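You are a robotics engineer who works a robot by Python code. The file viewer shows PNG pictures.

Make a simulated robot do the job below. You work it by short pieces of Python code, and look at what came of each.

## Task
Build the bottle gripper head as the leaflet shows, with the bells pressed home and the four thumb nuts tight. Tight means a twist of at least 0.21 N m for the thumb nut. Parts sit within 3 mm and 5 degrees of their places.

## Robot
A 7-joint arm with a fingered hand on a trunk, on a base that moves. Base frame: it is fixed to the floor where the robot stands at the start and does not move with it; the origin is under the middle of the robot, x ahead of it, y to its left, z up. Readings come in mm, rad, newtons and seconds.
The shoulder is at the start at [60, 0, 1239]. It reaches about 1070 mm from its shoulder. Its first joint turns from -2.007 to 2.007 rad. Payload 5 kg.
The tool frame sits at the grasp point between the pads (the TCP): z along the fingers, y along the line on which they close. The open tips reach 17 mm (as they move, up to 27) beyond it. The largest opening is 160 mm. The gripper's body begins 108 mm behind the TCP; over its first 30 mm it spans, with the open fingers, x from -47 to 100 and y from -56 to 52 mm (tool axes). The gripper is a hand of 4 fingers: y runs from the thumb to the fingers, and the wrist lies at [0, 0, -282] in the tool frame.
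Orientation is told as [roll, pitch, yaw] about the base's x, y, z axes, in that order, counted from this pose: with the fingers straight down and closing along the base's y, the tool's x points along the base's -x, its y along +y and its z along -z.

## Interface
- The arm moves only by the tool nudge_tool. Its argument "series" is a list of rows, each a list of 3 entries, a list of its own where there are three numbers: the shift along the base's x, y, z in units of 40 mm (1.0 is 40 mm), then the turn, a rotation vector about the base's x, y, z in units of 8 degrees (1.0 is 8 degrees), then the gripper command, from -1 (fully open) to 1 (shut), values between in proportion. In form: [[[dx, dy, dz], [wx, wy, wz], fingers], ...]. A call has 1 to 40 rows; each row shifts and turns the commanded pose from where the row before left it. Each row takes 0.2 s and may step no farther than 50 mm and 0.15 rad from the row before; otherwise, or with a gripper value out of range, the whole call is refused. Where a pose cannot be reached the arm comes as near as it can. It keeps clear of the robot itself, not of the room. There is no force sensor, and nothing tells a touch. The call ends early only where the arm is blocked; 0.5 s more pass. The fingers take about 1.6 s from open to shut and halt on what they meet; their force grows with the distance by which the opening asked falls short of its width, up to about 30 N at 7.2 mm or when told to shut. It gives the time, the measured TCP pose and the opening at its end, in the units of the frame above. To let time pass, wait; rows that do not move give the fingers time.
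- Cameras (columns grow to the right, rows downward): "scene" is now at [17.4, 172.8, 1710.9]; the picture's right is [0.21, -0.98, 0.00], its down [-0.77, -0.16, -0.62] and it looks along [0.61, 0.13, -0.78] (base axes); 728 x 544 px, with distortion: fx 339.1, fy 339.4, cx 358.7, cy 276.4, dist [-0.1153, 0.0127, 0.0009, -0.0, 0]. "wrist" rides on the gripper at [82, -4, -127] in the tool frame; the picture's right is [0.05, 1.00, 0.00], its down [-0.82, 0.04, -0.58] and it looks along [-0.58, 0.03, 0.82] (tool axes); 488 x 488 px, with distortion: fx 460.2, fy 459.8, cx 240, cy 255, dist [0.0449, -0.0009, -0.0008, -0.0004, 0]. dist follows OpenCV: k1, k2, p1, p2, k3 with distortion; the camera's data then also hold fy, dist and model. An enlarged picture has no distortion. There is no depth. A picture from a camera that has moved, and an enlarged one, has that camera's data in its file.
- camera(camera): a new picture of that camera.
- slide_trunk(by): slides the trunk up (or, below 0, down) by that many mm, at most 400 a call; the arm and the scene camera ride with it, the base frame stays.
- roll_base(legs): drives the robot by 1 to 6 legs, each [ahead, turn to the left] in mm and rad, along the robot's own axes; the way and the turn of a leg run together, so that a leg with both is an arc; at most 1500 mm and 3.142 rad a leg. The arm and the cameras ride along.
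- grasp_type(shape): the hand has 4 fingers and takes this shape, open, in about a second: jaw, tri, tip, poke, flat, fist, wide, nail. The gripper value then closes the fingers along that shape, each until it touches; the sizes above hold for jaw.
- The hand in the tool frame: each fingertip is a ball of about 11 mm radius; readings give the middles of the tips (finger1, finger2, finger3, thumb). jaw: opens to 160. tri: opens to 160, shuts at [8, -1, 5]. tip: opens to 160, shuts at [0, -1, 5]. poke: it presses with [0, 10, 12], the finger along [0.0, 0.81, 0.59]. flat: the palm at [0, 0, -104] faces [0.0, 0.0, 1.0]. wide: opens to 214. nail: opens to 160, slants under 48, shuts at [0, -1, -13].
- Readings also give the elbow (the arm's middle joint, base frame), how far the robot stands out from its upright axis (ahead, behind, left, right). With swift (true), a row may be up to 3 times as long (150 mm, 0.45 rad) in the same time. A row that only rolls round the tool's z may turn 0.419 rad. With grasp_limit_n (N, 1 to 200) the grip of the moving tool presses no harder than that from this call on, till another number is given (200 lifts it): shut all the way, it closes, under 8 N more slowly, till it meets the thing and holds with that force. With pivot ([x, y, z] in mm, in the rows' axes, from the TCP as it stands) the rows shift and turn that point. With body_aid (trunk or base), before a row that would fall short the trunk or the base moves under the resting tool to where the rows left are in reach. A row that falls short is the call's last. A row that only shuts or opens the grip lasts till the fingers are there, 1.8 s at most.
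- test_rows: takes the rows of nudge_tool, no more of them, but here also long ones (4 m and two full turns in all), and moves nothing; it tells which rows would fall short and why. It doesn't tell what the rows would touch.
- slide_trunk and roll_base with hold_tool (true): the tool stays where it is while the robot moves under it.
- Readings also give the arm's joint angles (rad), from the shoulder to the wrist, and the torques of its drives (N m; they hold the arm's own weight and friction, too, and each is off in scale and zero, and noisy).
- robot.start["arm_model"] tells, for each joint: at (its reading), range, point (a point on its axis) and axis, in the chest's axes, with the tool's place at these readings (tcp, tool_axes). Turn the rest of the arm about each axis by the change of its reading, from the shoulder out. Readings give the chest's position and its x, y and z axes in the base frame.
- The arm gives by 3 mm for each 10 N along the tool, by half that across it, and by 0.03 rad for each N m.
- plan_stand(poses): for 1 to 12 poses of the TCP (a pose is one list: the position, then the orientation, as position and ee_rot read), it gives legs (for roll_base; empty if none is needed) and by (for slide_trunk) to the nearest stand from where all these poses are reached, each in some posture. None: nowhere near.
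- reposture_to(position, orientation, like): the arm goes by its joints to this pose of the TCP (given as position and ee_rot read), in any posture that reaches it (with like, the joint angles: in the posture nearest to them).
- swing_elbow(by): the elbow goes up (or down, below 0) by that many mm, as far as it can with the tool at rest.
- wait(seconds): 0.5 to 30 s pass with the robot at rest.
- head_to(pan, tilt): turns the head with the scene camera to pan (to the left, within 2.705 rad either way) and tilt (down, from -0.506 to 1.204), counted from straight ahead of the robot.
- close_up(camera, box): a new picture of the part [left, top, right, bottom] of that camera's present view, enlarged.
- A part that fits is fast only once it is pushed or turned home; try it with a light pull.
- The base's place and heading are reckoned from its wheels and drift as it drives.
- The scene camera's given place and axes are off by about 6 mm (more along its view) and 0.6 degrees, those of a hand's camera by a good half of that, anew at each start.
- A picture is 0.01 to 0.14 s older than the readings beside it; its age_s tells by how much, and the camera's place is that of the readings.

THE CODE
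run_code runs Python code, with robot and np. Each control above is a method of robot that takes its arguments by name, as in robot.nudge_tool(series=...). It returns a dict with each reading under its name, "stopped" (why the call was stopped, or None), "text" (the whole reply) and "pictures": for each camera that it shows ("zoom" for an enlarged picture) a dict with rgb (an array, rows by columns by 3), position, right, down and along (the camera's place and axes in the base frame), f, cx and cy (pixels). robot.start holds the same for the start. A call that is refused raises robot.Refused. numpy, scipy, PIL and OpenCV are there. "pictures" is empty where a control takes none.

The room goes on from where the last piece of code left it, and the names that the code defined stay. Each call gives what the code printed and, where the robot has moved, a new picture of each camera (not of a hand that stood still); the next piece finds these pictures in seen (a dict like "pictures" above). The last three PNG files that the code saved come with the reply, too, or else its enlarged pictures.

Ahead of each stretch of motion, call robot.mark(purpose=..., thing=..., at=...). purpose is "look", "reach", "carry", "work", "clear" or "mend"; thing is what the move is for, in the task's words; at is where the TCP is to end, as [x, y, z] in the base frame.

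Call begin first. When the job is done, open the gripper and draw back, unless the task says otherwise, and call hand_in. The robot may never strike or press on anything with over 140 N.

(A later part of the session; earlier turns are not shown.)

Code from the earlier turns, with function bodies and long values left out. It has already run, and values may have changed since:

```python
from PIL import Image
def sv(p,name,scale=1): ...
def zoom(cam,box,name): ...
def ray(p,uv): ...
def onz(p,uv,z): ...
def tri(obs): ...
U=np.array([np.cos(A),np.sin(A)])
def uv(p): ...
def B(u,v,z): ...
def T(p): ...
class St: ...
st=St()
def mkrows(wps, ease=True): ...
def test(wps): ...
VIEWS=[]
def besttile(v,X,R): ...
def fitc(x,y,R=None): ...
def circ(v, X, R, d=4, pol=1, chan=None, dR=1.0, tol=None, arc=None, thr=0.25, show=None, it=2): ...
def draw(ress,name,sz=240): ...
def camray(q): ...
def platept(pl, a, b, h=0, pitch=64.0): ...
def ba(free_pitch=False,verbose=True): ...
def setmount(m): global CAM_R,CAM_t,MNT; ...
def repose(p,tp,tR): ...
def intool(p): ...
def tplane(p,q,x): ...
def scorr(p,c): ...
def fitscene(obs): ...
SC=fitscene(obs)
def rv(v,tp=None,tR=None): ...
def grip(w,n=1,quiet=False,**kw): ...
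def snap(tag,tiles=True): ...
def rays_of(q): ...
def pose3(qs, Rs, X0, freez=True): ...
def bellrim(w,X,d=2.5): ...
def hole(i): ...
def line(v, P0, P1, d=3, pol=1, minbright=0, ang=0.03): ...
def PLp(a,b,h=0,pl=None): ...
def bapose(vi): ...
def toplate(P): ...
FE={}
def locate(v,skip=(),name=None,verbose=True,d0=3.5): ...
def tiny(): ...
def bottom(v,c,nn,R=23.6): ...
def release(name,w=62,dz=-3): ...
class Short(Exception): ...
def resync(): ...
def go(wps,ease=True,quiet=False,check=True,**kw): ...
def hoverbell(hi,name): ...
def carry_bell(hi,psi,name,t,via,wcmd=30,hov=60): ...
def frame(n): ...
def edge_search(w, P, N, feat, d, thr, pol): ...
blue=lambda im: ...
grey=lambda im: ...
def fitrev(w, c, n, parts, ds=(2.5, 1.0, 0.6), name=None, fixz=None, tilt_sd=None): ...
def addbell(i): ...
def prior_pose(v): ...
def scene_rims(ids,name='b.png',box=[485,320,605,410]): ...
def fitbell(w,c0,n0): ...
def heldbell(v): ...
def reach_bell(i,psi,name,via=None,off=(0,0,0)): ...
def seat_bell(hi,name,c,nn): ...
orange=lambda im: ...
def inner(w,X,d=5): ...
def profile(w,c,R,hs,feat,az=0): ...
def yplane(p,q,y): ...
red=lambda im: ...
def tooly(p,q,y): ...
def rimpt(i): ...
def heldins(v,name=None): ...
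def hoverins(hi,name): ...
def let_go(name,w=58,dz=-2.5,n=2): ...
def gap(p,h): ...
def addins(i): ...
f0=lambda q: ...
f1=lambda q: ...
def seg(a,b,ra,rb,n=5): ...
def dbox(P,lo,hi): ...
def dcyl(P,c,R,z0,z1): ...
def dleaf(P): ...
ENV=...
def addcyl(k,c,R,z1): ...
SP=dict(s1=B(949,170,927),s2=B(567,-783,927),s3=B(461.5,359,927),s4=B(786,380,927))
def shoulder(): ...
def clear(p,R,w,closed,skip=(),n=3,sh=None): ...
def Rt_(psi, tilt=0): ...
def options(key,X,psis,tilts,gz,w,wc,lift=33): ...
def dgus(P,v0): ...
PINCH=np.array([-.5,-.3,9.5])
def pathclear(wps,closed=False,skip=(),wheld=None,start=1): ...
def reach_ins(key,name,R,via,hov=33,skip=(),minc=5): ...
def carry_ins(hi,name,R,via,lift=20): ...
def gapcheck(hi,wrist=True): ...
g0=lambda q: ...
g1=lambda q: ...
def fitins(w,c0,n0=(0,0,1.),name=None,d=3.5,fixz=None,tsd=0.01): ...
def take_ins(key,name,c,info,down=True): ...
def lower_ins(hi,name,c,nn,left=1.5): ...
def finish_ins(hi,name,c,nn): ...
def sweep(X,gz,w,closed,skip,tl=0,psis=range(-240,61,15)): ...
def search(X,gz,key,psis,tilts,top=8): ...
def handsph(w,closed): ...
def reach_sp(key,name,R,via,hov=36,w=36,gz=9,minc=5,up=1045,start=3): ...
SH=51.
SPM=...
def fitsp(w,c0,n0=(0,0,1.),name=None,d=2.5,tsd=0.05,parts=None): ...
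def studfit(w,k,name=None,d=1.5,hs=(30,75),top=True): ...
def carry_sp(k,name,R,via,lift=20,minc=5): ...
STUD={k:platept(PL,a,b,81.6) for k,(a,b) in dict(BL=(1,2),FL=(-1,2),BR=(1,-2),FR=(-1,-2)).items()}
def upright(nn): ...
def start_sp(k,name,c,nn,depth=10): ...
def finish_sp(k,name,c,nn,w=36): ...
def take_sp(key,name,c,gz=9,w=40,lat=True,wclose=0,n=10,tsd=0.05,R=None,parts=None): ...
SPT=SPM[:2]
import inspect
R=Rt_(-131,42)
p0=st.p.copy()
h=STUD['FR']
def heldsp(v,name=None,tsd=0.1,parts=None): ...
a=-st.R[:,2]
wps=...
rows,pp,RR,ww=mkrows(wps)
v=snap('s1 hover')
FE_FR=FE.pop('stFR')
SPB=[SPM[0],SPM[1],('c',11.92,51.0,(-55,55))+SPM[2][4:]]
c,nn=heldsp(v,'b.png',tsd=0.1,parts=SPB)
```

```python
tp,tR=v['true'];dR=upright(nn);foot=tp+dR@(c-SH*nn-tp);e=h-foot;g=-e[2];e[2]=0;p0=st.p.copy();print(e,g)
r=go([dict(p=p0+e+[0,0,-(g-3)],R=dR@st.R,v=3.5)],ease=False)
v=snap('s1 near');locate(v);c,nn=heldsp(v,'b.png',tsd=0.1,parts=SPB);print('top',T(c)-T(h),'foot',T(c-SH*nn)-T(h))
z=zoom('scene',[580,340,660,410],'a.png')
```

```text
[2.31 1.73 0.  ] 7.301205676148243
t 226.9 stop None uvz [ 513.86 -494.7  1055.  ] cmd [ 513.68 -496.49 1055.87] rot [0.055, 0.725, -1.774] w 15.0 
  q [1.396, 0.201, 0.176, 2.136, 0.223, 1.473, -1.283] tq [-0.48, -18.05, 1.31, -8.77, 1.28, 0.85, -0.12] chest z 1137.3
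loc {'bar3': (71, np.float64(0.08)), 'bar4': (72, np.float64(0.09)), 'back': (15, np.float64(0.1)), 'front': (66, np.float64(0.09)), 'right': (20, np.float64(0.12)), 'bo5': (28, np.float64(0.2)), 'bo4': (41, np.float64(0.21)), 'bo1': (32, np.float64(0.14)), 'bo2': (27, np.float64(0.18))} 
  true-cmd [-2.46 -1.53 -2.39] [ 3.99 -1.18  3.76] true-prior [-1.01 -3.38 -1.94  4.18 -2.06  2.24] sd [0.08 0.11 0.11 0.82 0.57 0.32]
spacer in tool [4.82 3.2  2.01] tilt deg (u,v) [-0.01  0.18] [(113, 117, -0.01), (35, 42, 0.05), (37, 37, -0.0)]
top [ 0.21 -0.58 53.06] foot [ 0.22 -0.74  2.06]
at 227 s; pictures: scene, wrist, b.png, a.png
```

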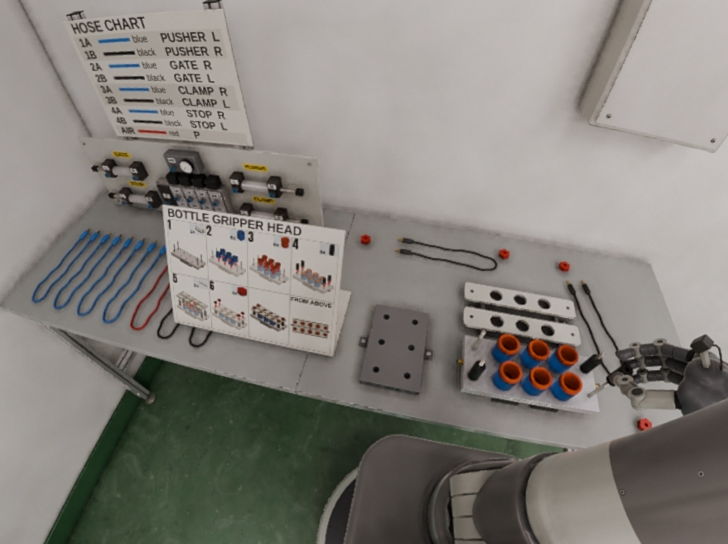

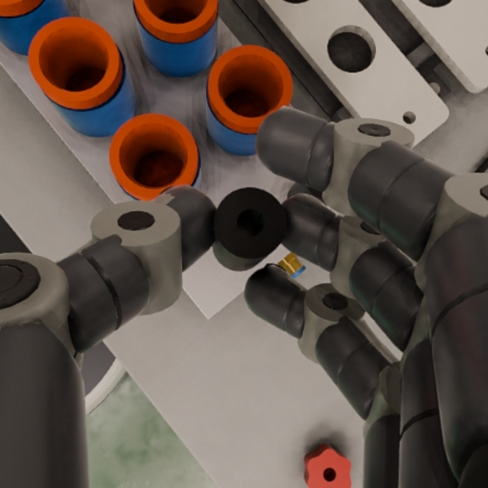

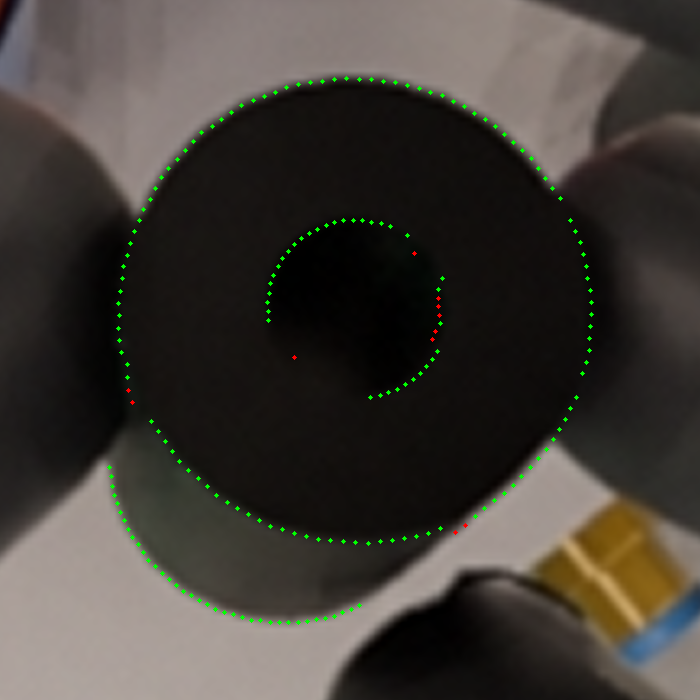

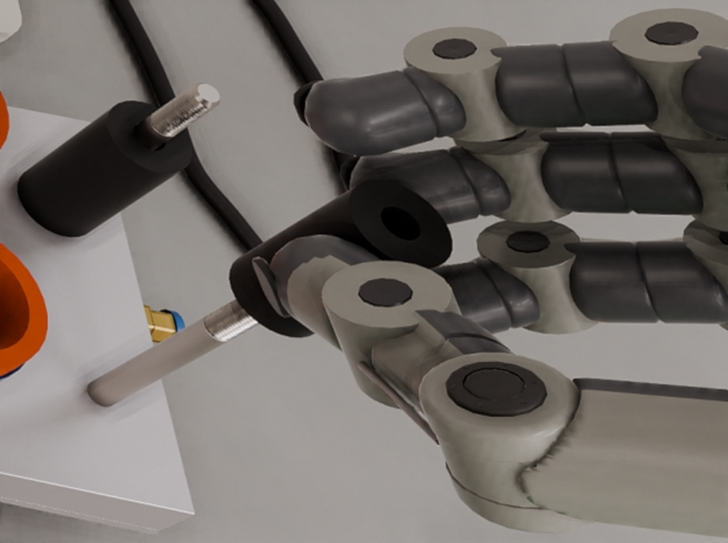

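```python
e=h-(c-SH*nn);g=-e[2];e[2]=0;p0=st.p.copy()
r=go([dict(p=p0+e*.9+[0,0,-1],v=3),dict(p=p0+e*.9+[0,0,-g-11],v=3.5)],ease=False)
v=snap('s1 start');locate(v);c,nn=heldsp(v,'b.png',tsd=0.1,parts=SPB);print('top',T(c)-T(h),'foot',T(c-SH*nn)-T(h))
z=zoom('scene',[580,340,660,410],'a.png')
```

```text
t 227.9 stop None uvz [ 513.65 -493.13 1042.1 ] cmd [ 513.48 -495.82 1042.81] rot [0.055, 0.726, -1.776] w 15.0 
  q [1.393, 0.223, 0.175, 2.147, 0.243, 1.438, -1.29] tq [-0.79, -18.59, 1.18, -8.48, 1.29, 0.77, -0.12] chest z 1137.3
loc {'bar3': (72, np.float64(0.08)), 'bar4': (72, np.float64(0.09)), 'back': (19, np.float64(0.07)), 'front': (62, np.float64(0.09)), 'right': (19, np.float64(0.12)), 'bo5': (31, np.float64(0.24)), 'bo4': (42, np.float64(0.17)), 'bo1': (27, np.float64(0.11)), 'bo2': (30, np.float64(0.18))} 
  true-cmd [-2.05 -1.86 -2.47] [ 5.5  -0.74  3.87] true-prior [-0.58 -3.97 -1.99  5.21 -1.81  2.67] sd [0.08 0.1  0.11 0.82 0.55 0.32]
spacer in tool [4.82 3.2  2.  ] tilt deg (u,v) [-0.03  0.1 ] [(112, 116, -0.01), (35, 39, 0.05), (37, 37, -0.0)]
top [ 0.42 -0.24 39.93] foot [  0.44  -0.33 -11.07]
at 228 s; pictures: scene, wrist, b.png, a.png
```

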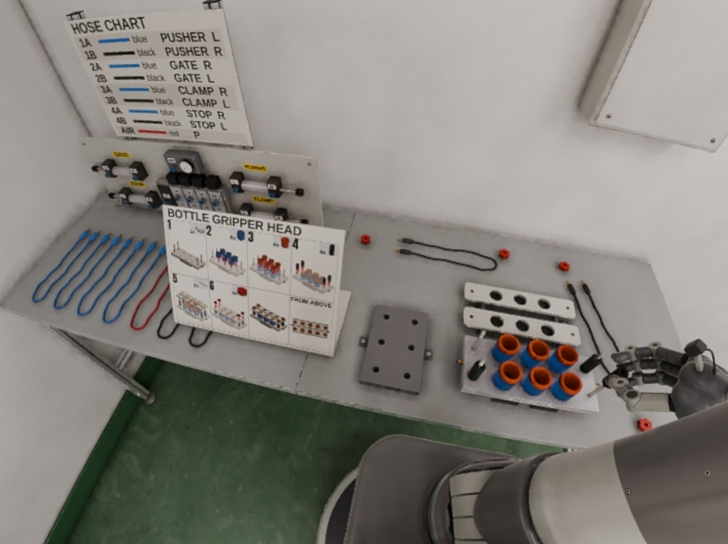

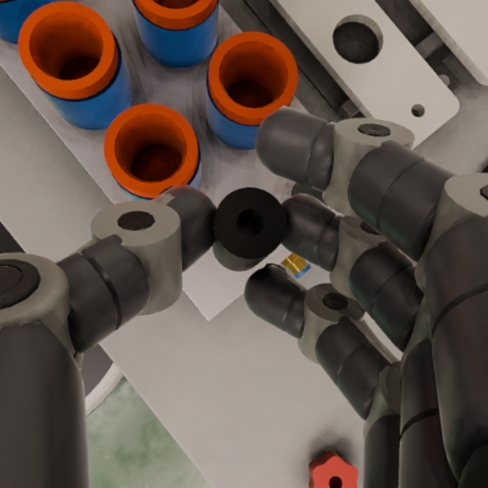

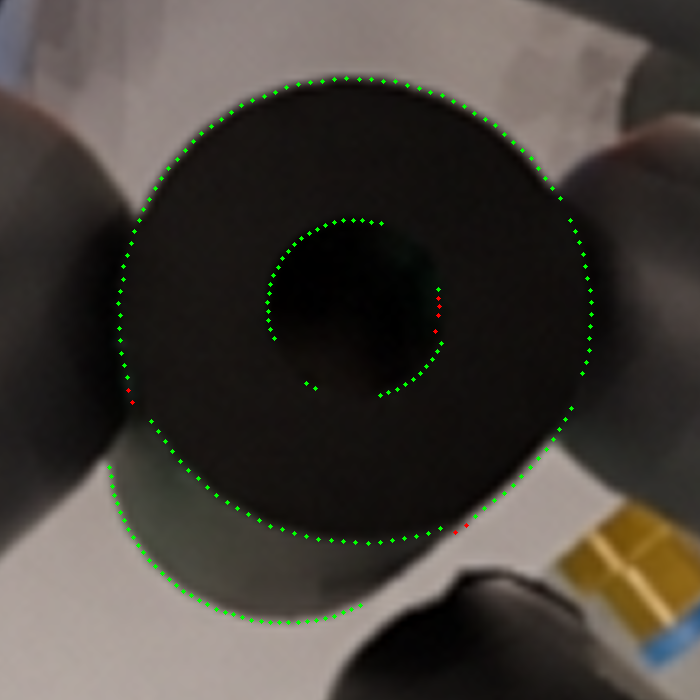

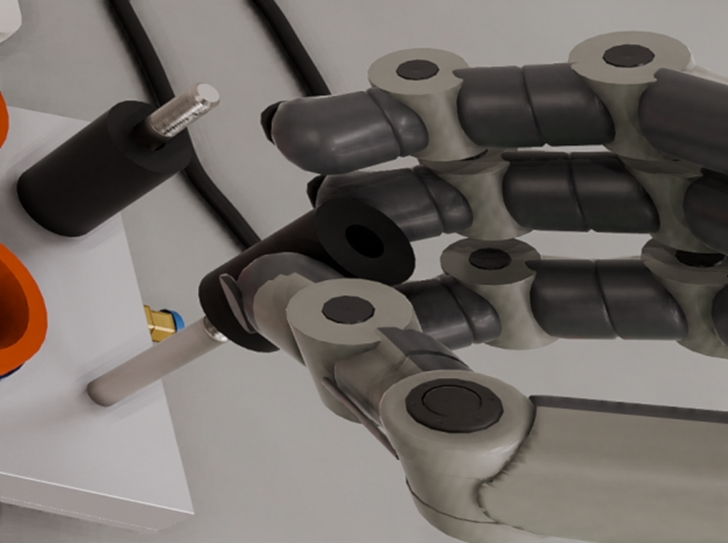

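```python
foot=c-SH*nn;dz=foot[2]-(h[2]-81.6);e=h-(c+foot)/2;e[2]=0;p0=st.p.copy()
pt=v['true'][0]+[0,0,-dz];print(clear(pt,v['true'][1],15,True,['studFR']),clear(pt,v['true'][1],34,False,['studFR']))
r=go([dict(p=p0+e*.7+[0,0,-dz+8],v=12),dict(p=p0+e*.7+[0,0,-dz-0.3],v=4)],ease=False)
v=snap('s1 down');locate(v);c,nn=heldsp(v,'b.png',tsd=0.02,parts=SPB);d=T(c)-T(h)+[0,0,81.6];print('top over plate',d)
z=zoom('scene',[570,350,650,420],'a.png')
```

```text
([(10.0, 'f3', 'plate'), (16.9, 'thumb', 'bell5'), (19.0, 'f1', 'studBR')], 431) ([(9.8, 'f1', 'spBR'), (13.0, 'f1', 'studBR'), (13.1, 'f3', 'plate')], 431)
t 229.9 stop None uvz [ 513.15 -493.66  971.1 ] cmd [ 513.18 -495.62  971.98] rot [0.054, 0.726, -1.774] w 15.0 
  q [1.414, 0.365, 0.199, 2.19, 0.332, 1.243, -1.325] tq [-1.0, -20.5, 2.34, -6.61, 0.96, 0.96, -0.13] chest z 1137.1
loc {'bar4': (54, np.float64(0.1)), 'back': (19, np.float64(0.11)), 'front': (46, np.float64(0.19)), 'bo5': (39, np.float64(0.21)), 'bo2': (30, np.float64(0.06)), 'stBR': (52, np.float64(0.11))} 
  true-cmd [-1.43 -1.41 -1.76] [-0.73  0.9   6.5 ] true-prior [-0.24 -3.05 -1.14 -1.   -0.27  5.05] sd [0.06 0.05 0.08 0.83 0.56 0.49]
spacer in tool [4.72 3.22 1.81] tilt deg (u,v) [0.36 0.28] [(109, 114, -0.01), (5, 17, -0.18), (27, 29, -0.01)]
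top over plate [ 0.62  0.26 51.45]
at 230 s; pictures: scene, wrist, b.png, a.png
```

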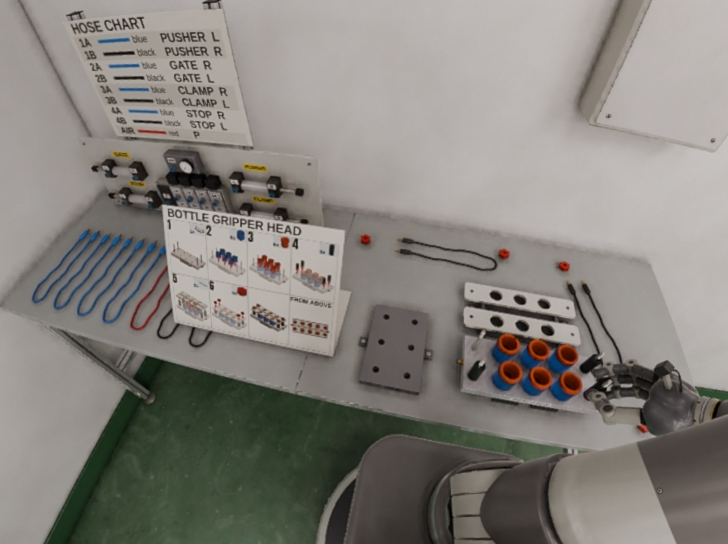

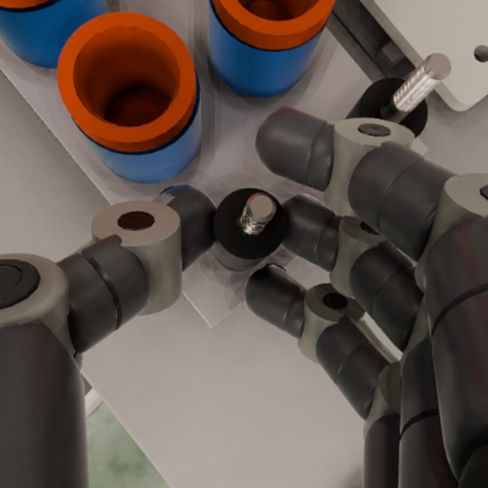

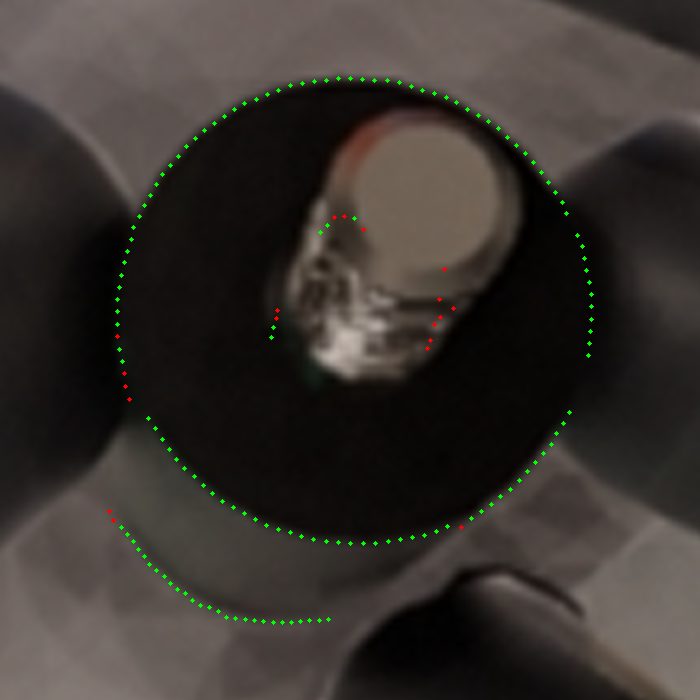

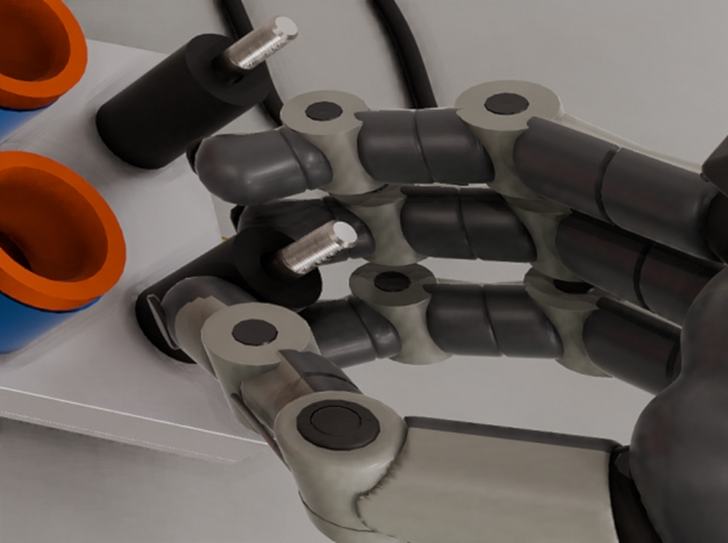

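```python
robot.mark(purpose='clear',thing='spacer 3',at=(st.p+[0,0,70]).tolist());r=grip(34);addcyl('spFR',T(h),12,972);FE['stFR']=FE_FR
print(T(shoulder()))
X=SP['s4'];print(T(X))
for shp in ('jaw','tip'):
    st.shape=shp;print(shp)
    search(X,9,'s4',range(-60,121,10),range(-40,41,5),top=8)
st.shape='jaw'
for tl in (-20,-13,0): 
    print(tl);sweep(STUD['BL']+[0,0,SH-81.6],9,34,19,['studBL'],tl=tl,psis=range(-240,61,15))
tiny()
```

```text
t 231.1 stop None uvz [ 513.02 -493.26  971.4 ] cmd [ 513.18 -495.62  971.98] rot [0.055, 0.723, -1.776] w 33.6 
  q [1.412, 0.363, 0.201, 2.192, 0.332, 1.243, -1.323] tq [-0.61, -19.73, 2.17, -7.31, 1.02, 0.85, -0.16] chest z 1137.1
  tips [0.2, 28.0, 5.5] [-0.2, -30.2, 3.6]
[ 236.32 -230.44 1137.1 ]
[786. 380. 927.]
jaw
((13.9, 'box', 'cyl1'), 30, -10, 776)
((12.7, 'f1', 'plugs'), 0, -15, 775)
((11.8, 'f1', 'plugs'), 10, -15, 766)
((11.7, 'f1', 'plugs'), 40, -15, 749)
((11.7, 'f1', 'plugs'), 30, -15, 752)
((11.7, 'f1', 'plugs'), 20, -15, 758)
((10.5, 'thumb', 'cyl2'), 40, -10, 774)
((10.5, 'box', 'cyl1'), 20, -10, 780)
tip
((13.9, 'box', 'cyl1'), 30, -10, 776)
((13.6, 'f1', 'plugs'), 30, -15, 752)
((13.6, 'f1', 'plugs'), 20, -15, 758)
((13.6, 'f1', 'plugs'), 10, -15, 766)
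((10.5, 'box', 'cyl1'), 20, -10, 780)
((9.8, 'f1', 'gus2'), 40, -10, 774)
((7.8, 'f1', 'gus2'), 40, -15, 749)
((7.3, 'f3', 'valves'), 0, -15, 775)
-20
   -240:-13 f1-bell0 r415 | -225:-19 f1-bell0 r431 | -210:-17 f1-bell0 r443 | -195:-13 f1-bell0 r450 | -180:-8 f2-bell0 r452 | -165:-4 f2-bell0 r449 | -150:-6 f3-bell0 r441 | -135:-9 f3-bell0 r429 | -120:-7 f3-bell0 r411 | -105:-0 f3-bell0 r391 | -90:2 thumb-studFL r367 | -75:-7 thumb-studFL r342 | -60:-3 thumb-studFL r318 | -45:10 thumb-studFL r295 | -30:7 thumb-bell0 r276 | -15:-0 thumb-bell0 r265 | 0:-4 thumb-bell0 r261 | 15:-5 thumb-bell0 r266 | 30:-4 f1-spFL r279 | 45:-14 f1-spFL r299 | 60:-15 f1-spFL r322
-13
   -240:-12 f1-bell0 r395 | -225:-17 f1-bell0 r407 | -210:-17 f1-bell0 r415 | -195:-10 f1-bell0 r420 | -180:-8 f2-bell0 r422 | -165:-4 f2-bell0 r420 | -150:-8 f3-bell0 r414 | -135:-10 f3-bell0 r405 | -120:-8 f3-bell0 r393 | -105:-1 f3-bell0 r379 | -90:-1 thumb-studFL r363 | -75:-5 thumb-studFL r347 | -60:3 thumb-studFL r331 | -45:14 thumb-bell0 r317 | -30:6 thumb-bell0 r306 | -15:-1 thumb-bell0 r298 | 0:-4 thumb-bell0 r296 | 15:-4 thumb-bell0 r299 | 30:-3 f1-spFL r307 | 45:-11 f1-spFL r319 | 60:-12 f1-studFL r333
0
   -240:-14 f3-studFL r361 | -225:-15 f1-bell0 r361 | -210:-12 f1-bell0 r361 | -195:-7 f1-bell0 r361 | -180:-8 f2-bell0 r361 | -165:-6 f3-bell0 r361 | -150:-11 f3-bell0 r361 | -135:-14 f3-bell0 r361 | -120:-9 f3-bell0 r361 | -105:-3 f3-bell0 r361 | -90:-4 thumb-studFL r361 | -75:1 thumb-studFL r361 | -60:12 thumb-spFL r361 | -45:12 thumb-bell0 r361 | -30:4 thumb-bell0 r361 | -15:-2 thumb-bell0 r360 | 0:-4 thumb-bell0 r360 | 15:-3 thumb-bell0 r360 | 30:2 f1-spFL r360 | 45:-6 f1-spFL r360 | 60:-14 f1-studFL r360
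at 231 s; pictures: scene, wrist, t.png
```

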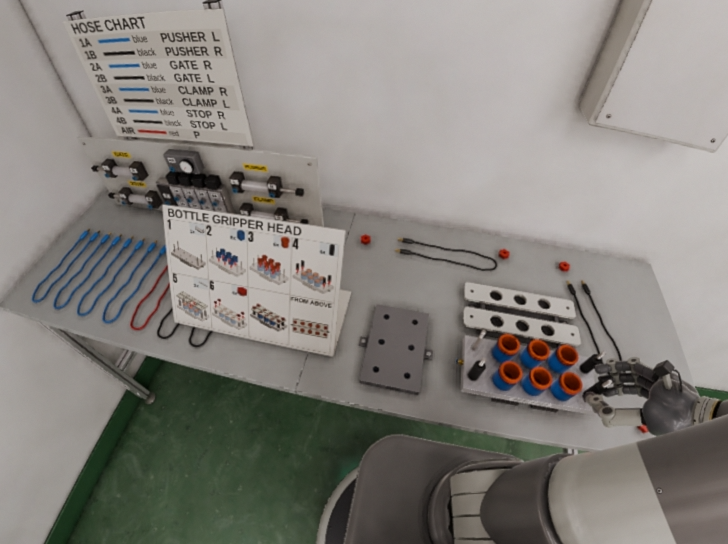

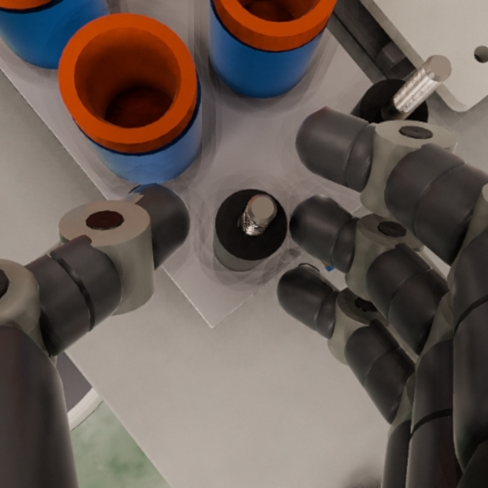

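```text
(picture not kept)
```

```python
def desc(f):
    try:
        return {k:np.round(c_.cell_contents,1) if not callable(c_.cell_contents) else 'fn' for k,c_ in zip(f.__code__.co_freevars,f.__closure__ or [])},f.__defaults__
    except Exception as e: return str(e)
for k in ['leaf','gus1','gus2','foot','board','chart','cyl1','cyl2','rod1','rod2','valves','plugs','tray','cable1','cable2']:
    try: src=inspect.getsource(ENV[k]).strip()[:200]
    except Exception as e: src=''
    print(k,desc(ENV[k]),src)
print([ (i,v_.get('tag')) for i,v_ in enumerate(VIEWS)][-30:])
z=zoom('scene',[140,130,380,370],'a.png')
```

```text
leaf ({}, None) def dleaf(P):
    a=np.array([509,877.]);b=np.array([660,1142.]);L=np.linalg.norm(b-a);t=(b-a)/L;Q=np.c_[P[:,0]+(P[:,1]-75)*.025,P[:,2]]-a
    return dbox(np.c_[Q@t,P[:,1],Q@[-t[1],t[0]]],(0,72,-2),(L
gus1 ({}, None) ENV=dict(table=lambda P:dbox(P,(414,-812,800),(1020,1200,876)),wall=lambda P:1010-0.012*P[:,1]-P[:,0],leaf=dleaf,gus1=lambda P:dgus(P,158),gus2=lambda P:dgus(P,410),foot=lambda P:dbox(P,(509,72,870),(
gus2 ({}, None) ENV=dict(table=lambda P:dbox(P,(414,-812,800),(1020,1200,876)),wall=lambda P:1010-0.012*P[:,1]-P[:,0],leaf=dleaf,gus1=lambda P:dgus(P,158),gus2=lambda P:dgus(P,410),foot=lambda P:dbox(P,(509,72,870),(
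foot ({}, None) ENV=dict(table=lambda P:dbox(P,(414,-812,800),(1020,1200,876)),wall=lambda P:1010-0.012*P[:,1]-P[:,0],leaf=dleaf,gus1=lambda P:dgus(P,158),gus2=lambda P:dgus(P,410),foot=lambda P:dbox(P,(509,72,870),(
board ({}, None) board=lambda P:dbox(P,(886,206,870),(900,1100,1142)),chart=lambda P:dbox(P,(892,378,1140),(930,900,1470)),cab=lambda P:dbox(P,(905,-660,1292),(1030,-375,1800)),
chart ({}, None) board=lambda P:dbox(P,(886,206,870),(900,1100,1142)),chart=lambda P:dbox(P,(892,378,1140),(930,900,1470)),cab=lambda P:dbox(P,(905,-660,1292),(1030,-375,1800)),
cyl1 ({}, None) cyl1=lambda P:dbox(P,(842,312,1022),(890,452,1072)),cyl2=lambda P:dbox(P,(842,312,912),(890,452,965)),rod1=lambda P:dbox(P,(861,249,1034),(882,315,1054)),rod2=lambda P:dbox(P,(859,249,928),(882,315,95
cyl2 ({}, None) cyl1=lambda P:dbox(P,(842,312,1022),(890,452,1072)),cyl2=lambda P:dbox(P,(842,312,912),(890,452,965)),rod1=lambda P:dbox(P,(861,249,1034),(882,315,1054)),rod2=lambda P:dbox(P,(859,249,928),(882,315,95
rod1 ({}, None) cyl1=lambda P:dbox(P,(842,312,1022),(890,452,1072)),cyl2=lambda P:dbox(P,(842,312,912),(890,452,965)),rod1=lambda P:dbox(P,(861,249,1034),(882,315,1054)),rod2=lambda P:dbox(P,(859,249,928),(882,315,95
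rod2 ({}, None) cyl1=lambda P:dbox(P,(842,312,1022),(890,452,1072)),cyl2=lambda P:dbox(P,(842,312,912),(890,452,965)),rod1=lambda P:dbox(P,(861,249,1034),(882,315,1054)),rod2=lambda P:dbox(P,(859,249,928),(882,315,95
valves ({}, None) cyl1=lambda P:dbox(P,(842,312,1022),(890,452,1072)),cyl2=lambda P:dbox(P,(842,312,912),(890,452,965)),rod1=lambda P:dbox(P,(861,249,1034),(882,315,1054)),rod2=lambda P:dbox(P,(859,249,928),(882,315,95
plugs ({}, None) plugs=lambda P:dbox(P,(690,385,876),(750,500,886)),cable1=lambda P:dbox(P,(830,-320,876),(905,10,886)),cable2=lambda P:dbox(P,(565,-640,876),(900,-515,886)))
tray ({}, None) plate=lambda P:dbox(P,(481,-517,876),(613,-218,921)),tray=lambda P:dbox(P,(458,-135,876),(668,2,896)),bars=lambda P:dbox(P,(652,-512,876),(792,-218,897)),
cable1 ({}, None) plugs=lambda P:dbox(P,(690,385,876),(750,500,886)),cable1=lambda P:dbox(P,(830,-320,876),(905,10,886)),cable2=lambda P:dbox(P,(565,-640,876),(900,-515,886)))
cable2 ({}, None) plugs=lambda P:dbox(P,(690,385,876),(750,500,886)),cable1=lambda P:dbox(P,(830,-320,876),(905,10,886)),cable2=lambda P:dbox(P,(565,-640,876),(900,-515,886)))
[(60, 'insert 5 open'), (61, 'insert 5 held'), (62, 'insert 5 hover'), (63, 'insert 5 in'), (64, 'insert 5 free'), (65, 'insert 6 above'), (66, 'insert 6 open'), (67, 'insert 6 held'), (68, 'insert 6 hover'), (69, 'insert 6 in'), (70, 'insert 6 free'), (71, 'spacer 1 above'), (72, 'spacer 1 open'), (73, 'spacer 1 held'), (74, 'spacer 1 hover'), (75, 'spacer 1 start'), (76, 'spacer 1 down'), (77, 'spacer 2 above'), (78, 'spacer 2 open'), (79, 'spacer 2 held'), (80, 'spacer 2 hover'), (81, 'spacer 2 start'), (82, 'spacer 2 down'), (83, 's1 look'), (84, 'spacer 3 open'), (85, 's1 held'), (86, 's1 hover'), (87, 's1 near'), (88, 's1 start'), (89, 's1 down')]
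at 231 s; pictures: a.png
```

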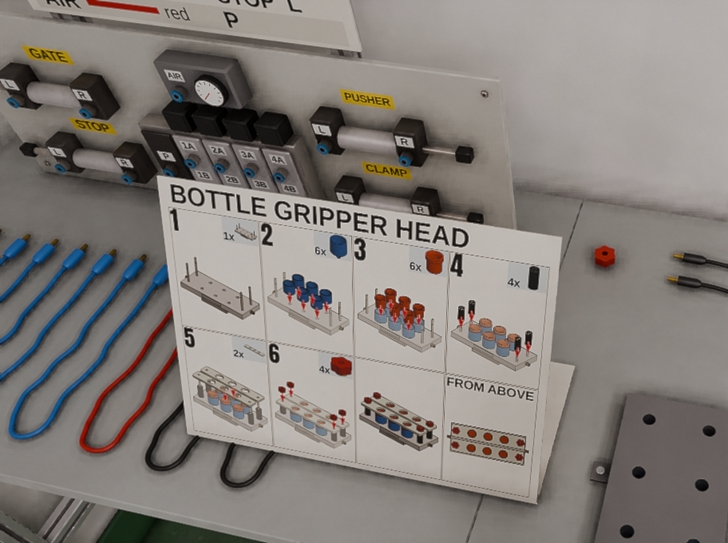

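```python
p0=st.p.copy()
for psi,pos in ((55,(770,190,1000)),(50,(770,220,1000)),(45,(770,250,1000)),(40,(775,270,1000))):
    R=Rt_(psi,-13);p=B(*pos)
    cam=p+R@np.array([82,-4,-127.]);d=R.T@(SP['s4']-cam)
    uu=[d@np.array(a)/(d@np.array([-0.58,0.03,0.82]))*460 for a in ([0.05,1,0],[-0.82,0.04,-0.58])]
    print(psi,pos,clear(p,R,36,False),np.round(np.array(uu)+[240,255]))
R=Rt_(48,-13)
wps=[dict(p=p0+[0,0,20],v=16),dict(p=p0+[0,0,95],w=38,b=35),dict(p=B(690,-220,1075),R=Rt_(-40,10),b=60),dict(p=B(770,60,1020),R=R,b=60),dict(p=B(770,225,1000),v=32)]
pathclear(wps,start=2);test(wps)
tiny()
```

```text
55 (770, 190, 1000) ([(32.0, 'cam', 'leaf'), (33.6, 'f1', 'gus1'), (42.5, 'palm', 'leaf')], 634) [365. 330.]
50 (770, 220, 1000) ([(25.2, 'cam', 'leaf'), (41.2, 'palm', 'leaf'), (48.1, 'f1', 'gus1')], 651) [369. 303.]
45 (770, 250, 1000) ([(18.9, 'cam', 'leaf'), (39.9, 'palm', 'leaf'), (46.2, 'cam', 'gus1')], 669) [365. 273.]
40 (775, 270, 1000) ([(17.3, 'cam', 'leaf'), (43.6, 'palm', 'leaf'), (43.8, 'cam', 'gus1')], 686) [370. 246.]
clearance [(7.0, ('f2', 'spFR'), 2), (8.0, ('f3', 'spFR'), 2), (10.5, ('f2', 'studFR'), 2), (11.9, ('f1', 'studBR'), 2), (16.0, ('f3', 'studFR'), 2)] of 32
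32 rows
every row is in reach
fingertips at the last pose, as now bent (base frame): [[548.0, 533.0, 987.0], [555.0, 562.0, 994.0], [564.0, 590.0, 1001.0], [611.0, 546.0, 996.0]]
at 231 s; pictures: scene, wrist, t.png
```

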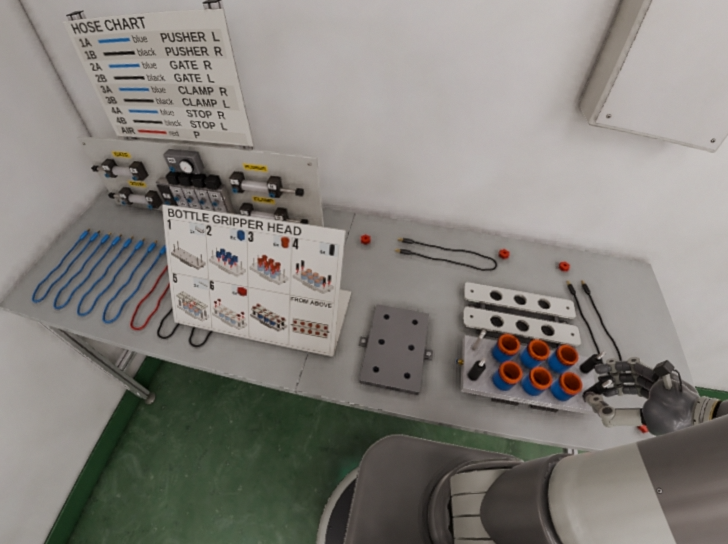

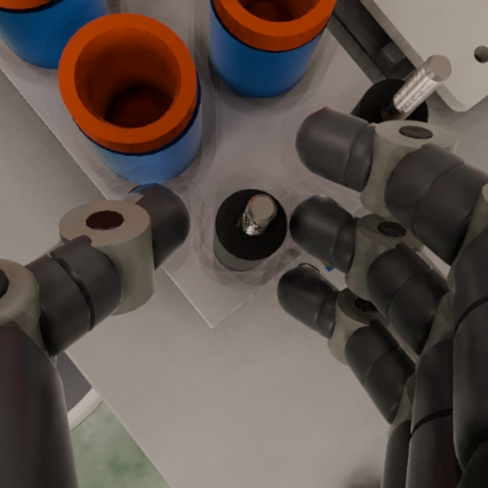

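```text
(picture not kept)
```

```python
for psi,pos in ((65,(765,215,1000)),(68,(765,200,1000)),(65,(760,240,1000)),(60,(760,260,1000)),(70,(765,240,1000))):
    R=Rt_(psi,-13);p=B(*pos)
    cam=p+R@np.array([82,-4,-127.]);d=R.T@(SP['s4']-cam)
    uu=[d@np.array(a)/(d@np.array([-0.58,0.03,0.82]))*460 for a in ([0.05,1,0],[-0.82,0.04,-0.58])]
    print(psi,pos,clear(p,R,44,False),np.round(np.array(uu)+[240,255]))
R=Rt_(68,-13)
wps=[dict(p=p0+[0,0,20],v=16),dict(p=p0+[0,0,95],w=38,b=35),dict(p=B(690,-220,1075),R=Rt_(-35,12),b=60),dict(p=B(775,70,1025),R=R,w=46,b=60),dict(p=B(765,225,1000),v=32)]
pathclear(wps,start=5);test(wps)
tiny()
```

```text
65 (765, 215, 1000) ([(30.4, 'f1', 'gus1'), (42.9, 'palm', 'leaf'), (44.7, 'cam', 'leaf')], 649) [303. 322.]
68 (765, 200, 1000) ([(29.0, 'f1', 'gus1'), (41.4, 'f2', 'gus1'), (44.0, 'palm', 'leaf')], 642) [295. 335.]
65 (760, 240, 1000) ([(38.5, 'palm', 'leaf'), (40.8, 'cam', 'leaf'), (44.0, 'f1', 'gus1')], 661) [285. 304.]
60 (760, 260, 1000) ([(32.7, 'cam', 'leaf'), (36.6, 'palm', 'leaf'), (43.4, 'thumb', 'rod1')], 671) [292. 285.]
70 (765, 240, 1000) ([(41.0, 'thumb', 'rod1'), (43.6, 'f1', 'gus1'), (46.0, 'palm', 'leaf')], 667) [273. 305.]
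clearance [(29.6, ('f1', 'gus1'), 34), (35.5, ('f3', 'studBR'), 5), (38.1, ('f3', 'studFR'), 5), (44.3, ('palm', 'leaf'), 30), (44.6, ('f2', 'gus1'), 33)] of 34
34 rows
every row is in reach
fingertips at the last pose, as now bent (base frame): [[553.0, 520.0, 987.0], [550.0, 549.0, 994.0], [548.0, 579.0, 1000.0], [608.0, 554.0, 996.0]]
at 231 s; pictures: scene, wrist, t.png
```

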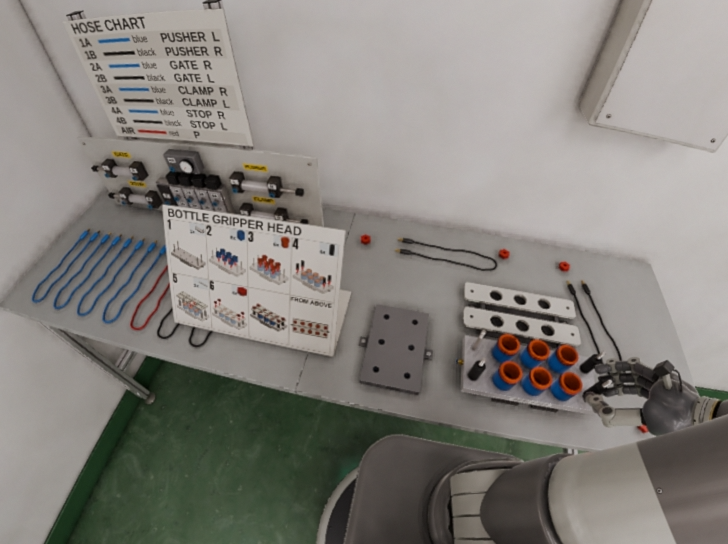

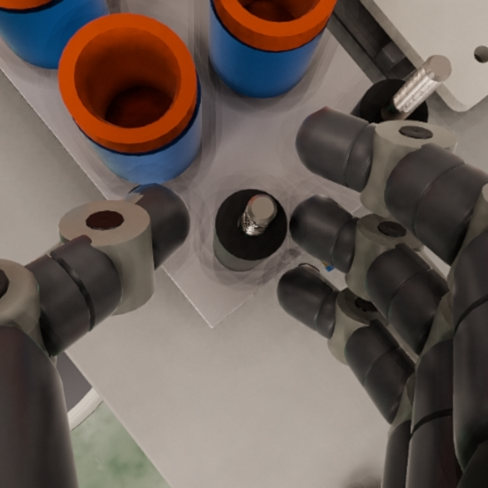

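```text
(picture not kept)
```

```python
R=Rt_(72,-13)
wps=[dict(p=p0+[0,0,20],v=16),dict(p=p0+[0,0,95],w=38,b=35),dict(p=B(690,-220,1075),R=Rt_(-33,12),b=60),dict(p=B(782,80,1030),R=R,w=56,b=60),dict(p=B(768,235,1003),v=32)]
assert pathclear(wps,start=5)>20
robot.mark(purpose='reach',thing='spacer 4',at=(SP['s4']-[0,0,0]).tolist())
r=go(wps);v=snap('s4 look');print(r['elbow'],T(r['elbow']))
sv(v['full'],'a.png') if False else None
Image.fromarray(v['full']['rgb'].astype(np.uint8)).resize((976,976),Image.BICUBIC).save('a.png') if 'full' in v else print(v.keys())
```

```text
clearance [(33.7, ('f1', 'gus1'), 35), (35.6, ('f3', 'studBR'), 6), (37.2, ('f3', 'studFR'), 5), (39.8, ('thumb', 'rod1'), 35), (43.2, ('thumb', 'board'), 35)] of 35
t 238.6 stop None uvz [ 768.1   236.57 1001.9 ] cmd [ 768.  235. 1003.] rot [0.0, -0.219, 1.73] w 53.2 
  q [-0.148, 0.894, 0.904, 1.29, -0.993, 1.248, -2.119] tq [-0.42, -31.34, 12.05, -8.9, 0.28, -0.3, -0.06] chest z 1137.0
[550.9, 114.7, 1361.7] [ 542.67 -148.85 1361.7 ]
at 239 s; pictures: scene, wrist, a.png
```

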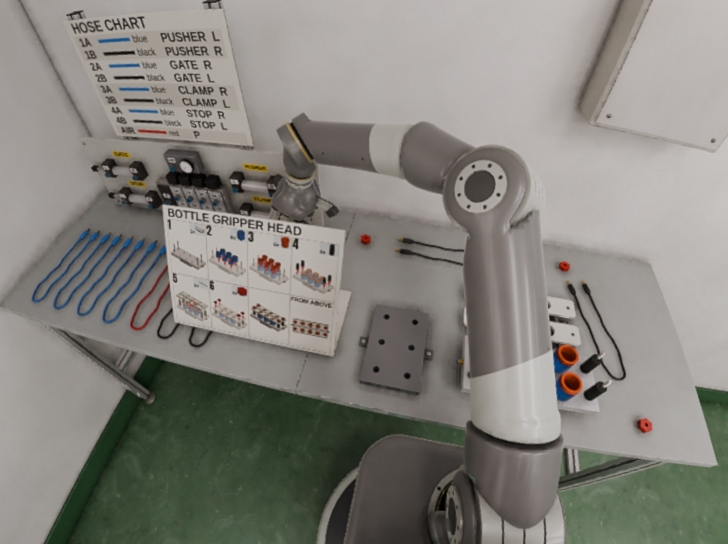

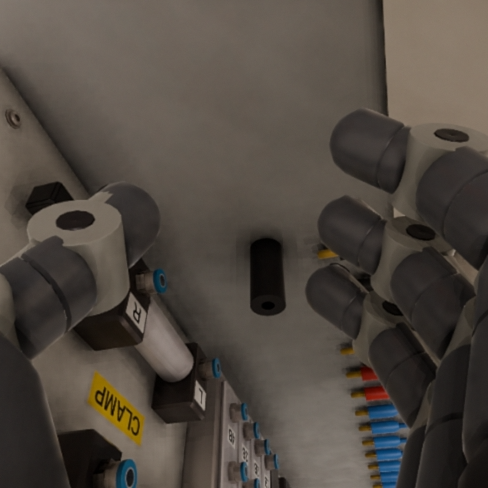

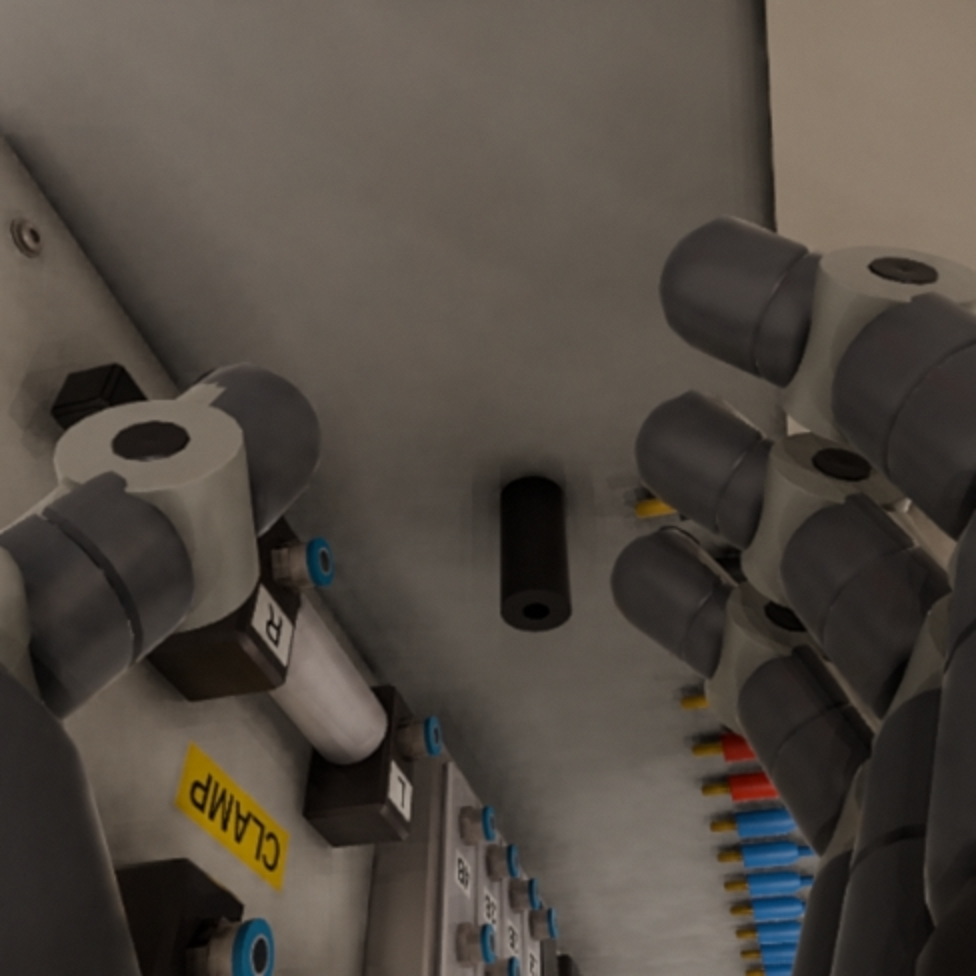

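```python
w=rv(v);F=w['full']
top=onz(F,(268,305),927);print('top',T(top))
c,nn,info=fitsp(w,top,name='b.png',tsd=0.005);print(T(c),np.degrees(uv(nn)),info)
for nm,px,z in (('plug1 tip',(318,255),881),('plug2 tip',(340,351),881),('red',(347,374),881),('foot edge',(383,0),879),('foot edge',(386,110),879),('foot edge',(393,215),879),('board foot',(2,67),876),('board foot',(88,193),876)):
    print(nm,T(onz(F,px,z)))
# fittings: ray positions by u
for nm,px in (('fit R low',(161,281)),('fit L low',(217,368)),('fit R up',(130,474)),('blockR low corner',(149,297)),('valve fit',(245,412))):
    o=np.array(F['position']);d=ray(F,px);d=d[1] if isinstance(d,tuple) else d
    d=np.array(d).reshape(-1)
    print(nm,[np.round(T(o+d*((uu-T(o)[0])/(d[:2]@U))),0).tolist() for uu in (825,835,845)])
zz=zoom('scene',[215,160,320,235],'a.png')
```

```text
top [788.28 378.75 927.  ]
[787.76 375.32 929.82] [-0.2 -0.3] [(105, 112, -0.0), (60, 60, 0.04), (44, 44, 0.0), (37, 46, -0.1)]
plug1 tip [751.53 389.21 881.  ]
plug2 tip [750.56 532.41 881.  ]
red [748.56 580.65 881.  ]
foot edge [699.42 224.96 879.  ]
foot edge [699.48 281.83 879.  ]
foot edge [697.31 363.52 879.  ]
board foot [889.81 209.12 876.  ]
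board foot [889.82 296.32 876.  ]
fit R low [[825.0, 293.0, 965.0], [835.0, 312.0, 949.0], [845.0, 331.0, 932.0]]
fit L low [[825.0, 387.0, 964.0], [835.0, 417.0, 948.0], [845.0, 447.0, 931.0]]
fit R up [[825.0, 294.0, 1055.0], [835.0, 313.0, 1049.0], [845.0, 332.0, 1043.0]]
blockR low corner [[825.0, 284.0, 982.0], [835.0, 302.0, 967.0], [845.0, 320.0, 952.0]]
valve fit [[825.0, 459.0, 964.0], [835.0, 497.0, 947.0], [845.0, 534.0, 931.0]]
at 239 s; pictures: b.png, a.png
```

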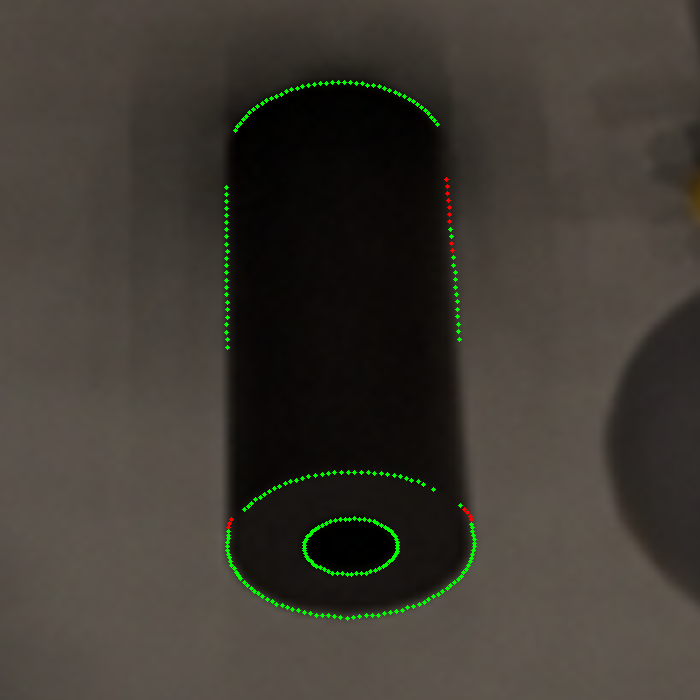

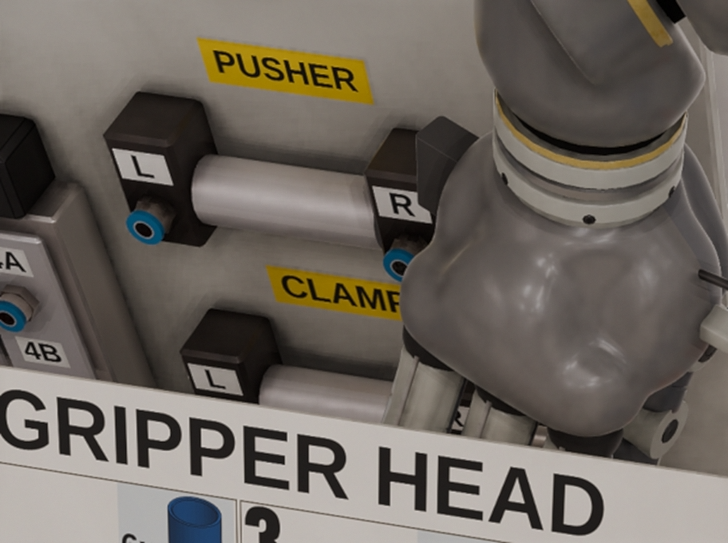

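```python
zc=scorr(zz,SC) if True else zz
X,e=tri([(zc,(397,265)),(F,(130,474))]);print(T(X),e)
o,d=ray(zc,(146,228));print([np.round(T(o+d*((zz_-o[2])/d[2]))).tolist() for zz_ in (X[2],)])
SP['s4']=B(788,377.3,927);addcyl('s4',T(SP['s4']),12,927)
ENV['plugs']=lambda P:dbox(P,(690,380,876),(753,560,888))
search(SP['s4'],9,'s4',range(-10,81,5),range(-25,1,2),top=14)
tiny()
```

```text
[ 841.9   328.03 1042.89] [1.52, 1.52]
[[838.0, 435.0, 1043.0]]
((11.8, 'box', 'cyl1'), 35, -9, 779)
((11.7, 'f1', 'plugs'), 35, -11, 769)
((11.7, 'f1', 'plugs'), 30, -11, 770)
((11.7, 'f1', 'plugs'), 25, -11, 772)
((10.9, 'f1', 'plugs'), 5, -13, 776)
((10.9, 'box', 'cyl1'), 20, -11, 775)
((10.7, 'f1', 'plugs'), 35, -13, 759)
((10.7, 'f1', 'plugs'), 30, -13, 761)
((10.7, 'f1', 'plugs'), 25, -13, 763)
((10.7, 'f1', 'plugs'), 20, -13, 766)
((10.7, 'f1', 'plugs'), 15, -13, 769)
((10.7, 'f1', 'plugs'), 10, -13, 772)
((10.6, 'thumb', 'cyl2'), 40, -13, 758)
((10.5, 'f1', 'plugs'), 0, -15, 774)
at 239 s; pictures: t.png
```

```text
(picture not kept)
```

```python
ENV['cyl1']=lambda P:dbox(P,(838,312,1022),(890,452,1072));ENV['cyl2']=lambda P:dbox(P,(838,312,912),(890,452,965))
b=SP['s4']
for psi,tl in ((35,-13),(30,-13),(25,-13),(30,-15),(25,-15),(35,-15)):
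    R=Rt_(psi,tl);tg=b-[0,0,9]-R@PINCH
    print(psi,tl,clear(tg,R,36,False,['s4'],n=4),'\n      ',clear(tg+[0,0,30],R,36,False,['s4'],n=4)[0])
R=Rt_(30,-14);tg=b-[0,0,9]-R@PINCH
wps=[dict(p=B(780,330,975),R=R,w=38,v=30,b=20),dict(p=tg+[0,0,30],v=20)]
pathclear(wps);test(wps+[dict(p=tg)])
tiny()
```

```text
35 -13 ([(10.7, 'f1', 'plugs'), (11.5, 'thumb', 'cyl2'), (16.3, 'box', 'cyl1'), (22.7, 'f1', 'table')], 759) 
       [(13.9, 'thumb', 'cyl1'), (17.8, 'thumb', 'cyl2'), (25.2, 'box', 'cyl1'), (30.2, 'palm', 'cyl1')]
30 -13 ([(10.7, 'f1', 'plugs'), (14.6, 'box', 'cyl1'), (16.3, 'thumb', 'cyl2'), (22.7, 'f1', 'table')], 761) 
       [(18.4, 'thumb', 'cyl1'), (20.9, 'thumb', 'cyl2'), (24.0, 'box', 'cyl1'), (28.0, 'f3', 'cyl2')]
25 -13 ([(10.7, 'f1', 'plugs'), (13.1, 'box', 'cyl1'), (21.3, 'thumb', 'cyl2'), (22.7, 'f1', 'table')], 763) 
       [(22.8, 'box', 'cyl1'), (23.1, 'thumb', 'cyl1'), (24.2, 'thumb', 'cyl2'), (24.6, 'f3', 'cyl2')]
30 -15 ([(9.7, 'f1', 'plugs'), (17.8, 'thumb', 'cyl2'), (19.1, 'box', 'cyl1'), (21.7, 'f1', 'table')], 751) 
       [(20.1, 'thumb', 'cyl1'), (21.5, 'thumb', 'cyl2'), (28.0, 'box', 'cyl1'), (28.1, 'f3', 'cyl2')]
25 -15 ([(9.7, 'f1', 'plugs'), (17.9, 'box', 'cyl1'), (21.7, 'f1', 'table'), (22.9, 'thumb', 'cyl2')], 754) 
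       [(24.8, 'f3', 'cyl2'), (24.8, 'thumb', 'cyl2'), (25.0, 'thumb', 'cyl1'), (27.0, 'box', 'cyl1')]
35 -15 ([(9.7, 'f1', 'plugs'), (12.8, 'thumb', 'cyl2'), (20.5, 'box', 'cyl1'), (21.7, 'f1', 'table')], 750) 
       [(15.5, 'thumb', 'cyl1'), (18.4, 'thumb', 'cyl2'), (29.1, 'box', 'cyl1'), (31.6, 'f3', 'cyl2')]
clearance [(14.3, ('f2', 's4'), 8), (18.5, ('thumb', 's4'), 9), (18.8, ('thumb', 'cyl1'), 9), (20.8, ('f1', 's4'), 9), (21.6, ('thumb', 'cyl2'), 9)] of 9
10 rows
every row is in reach
fingertips at the last pose, as now bent (base frame): [[480.0, 692.0, 912.0], [496.0, 716.0, 919.0], [511.0, 741.0, 926.0], [561.0, 673.0, 922.0]]
at 239 s; pictures: scene, wrist, t.png
```

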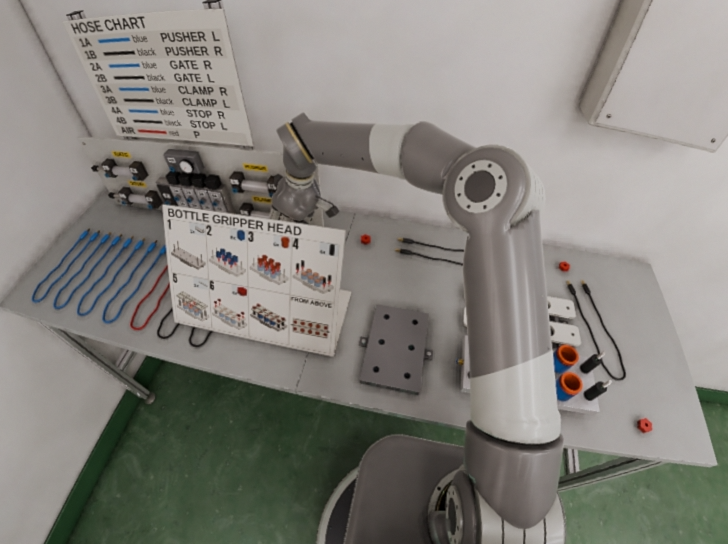

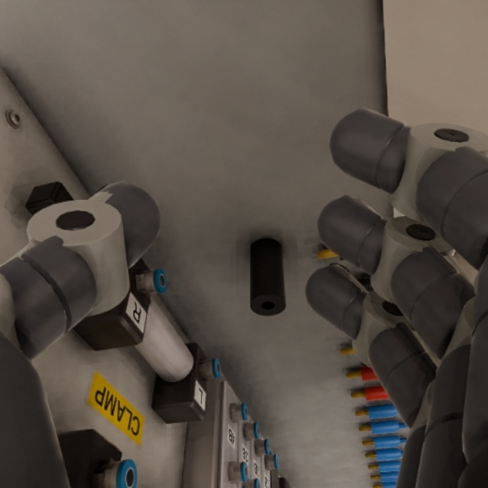

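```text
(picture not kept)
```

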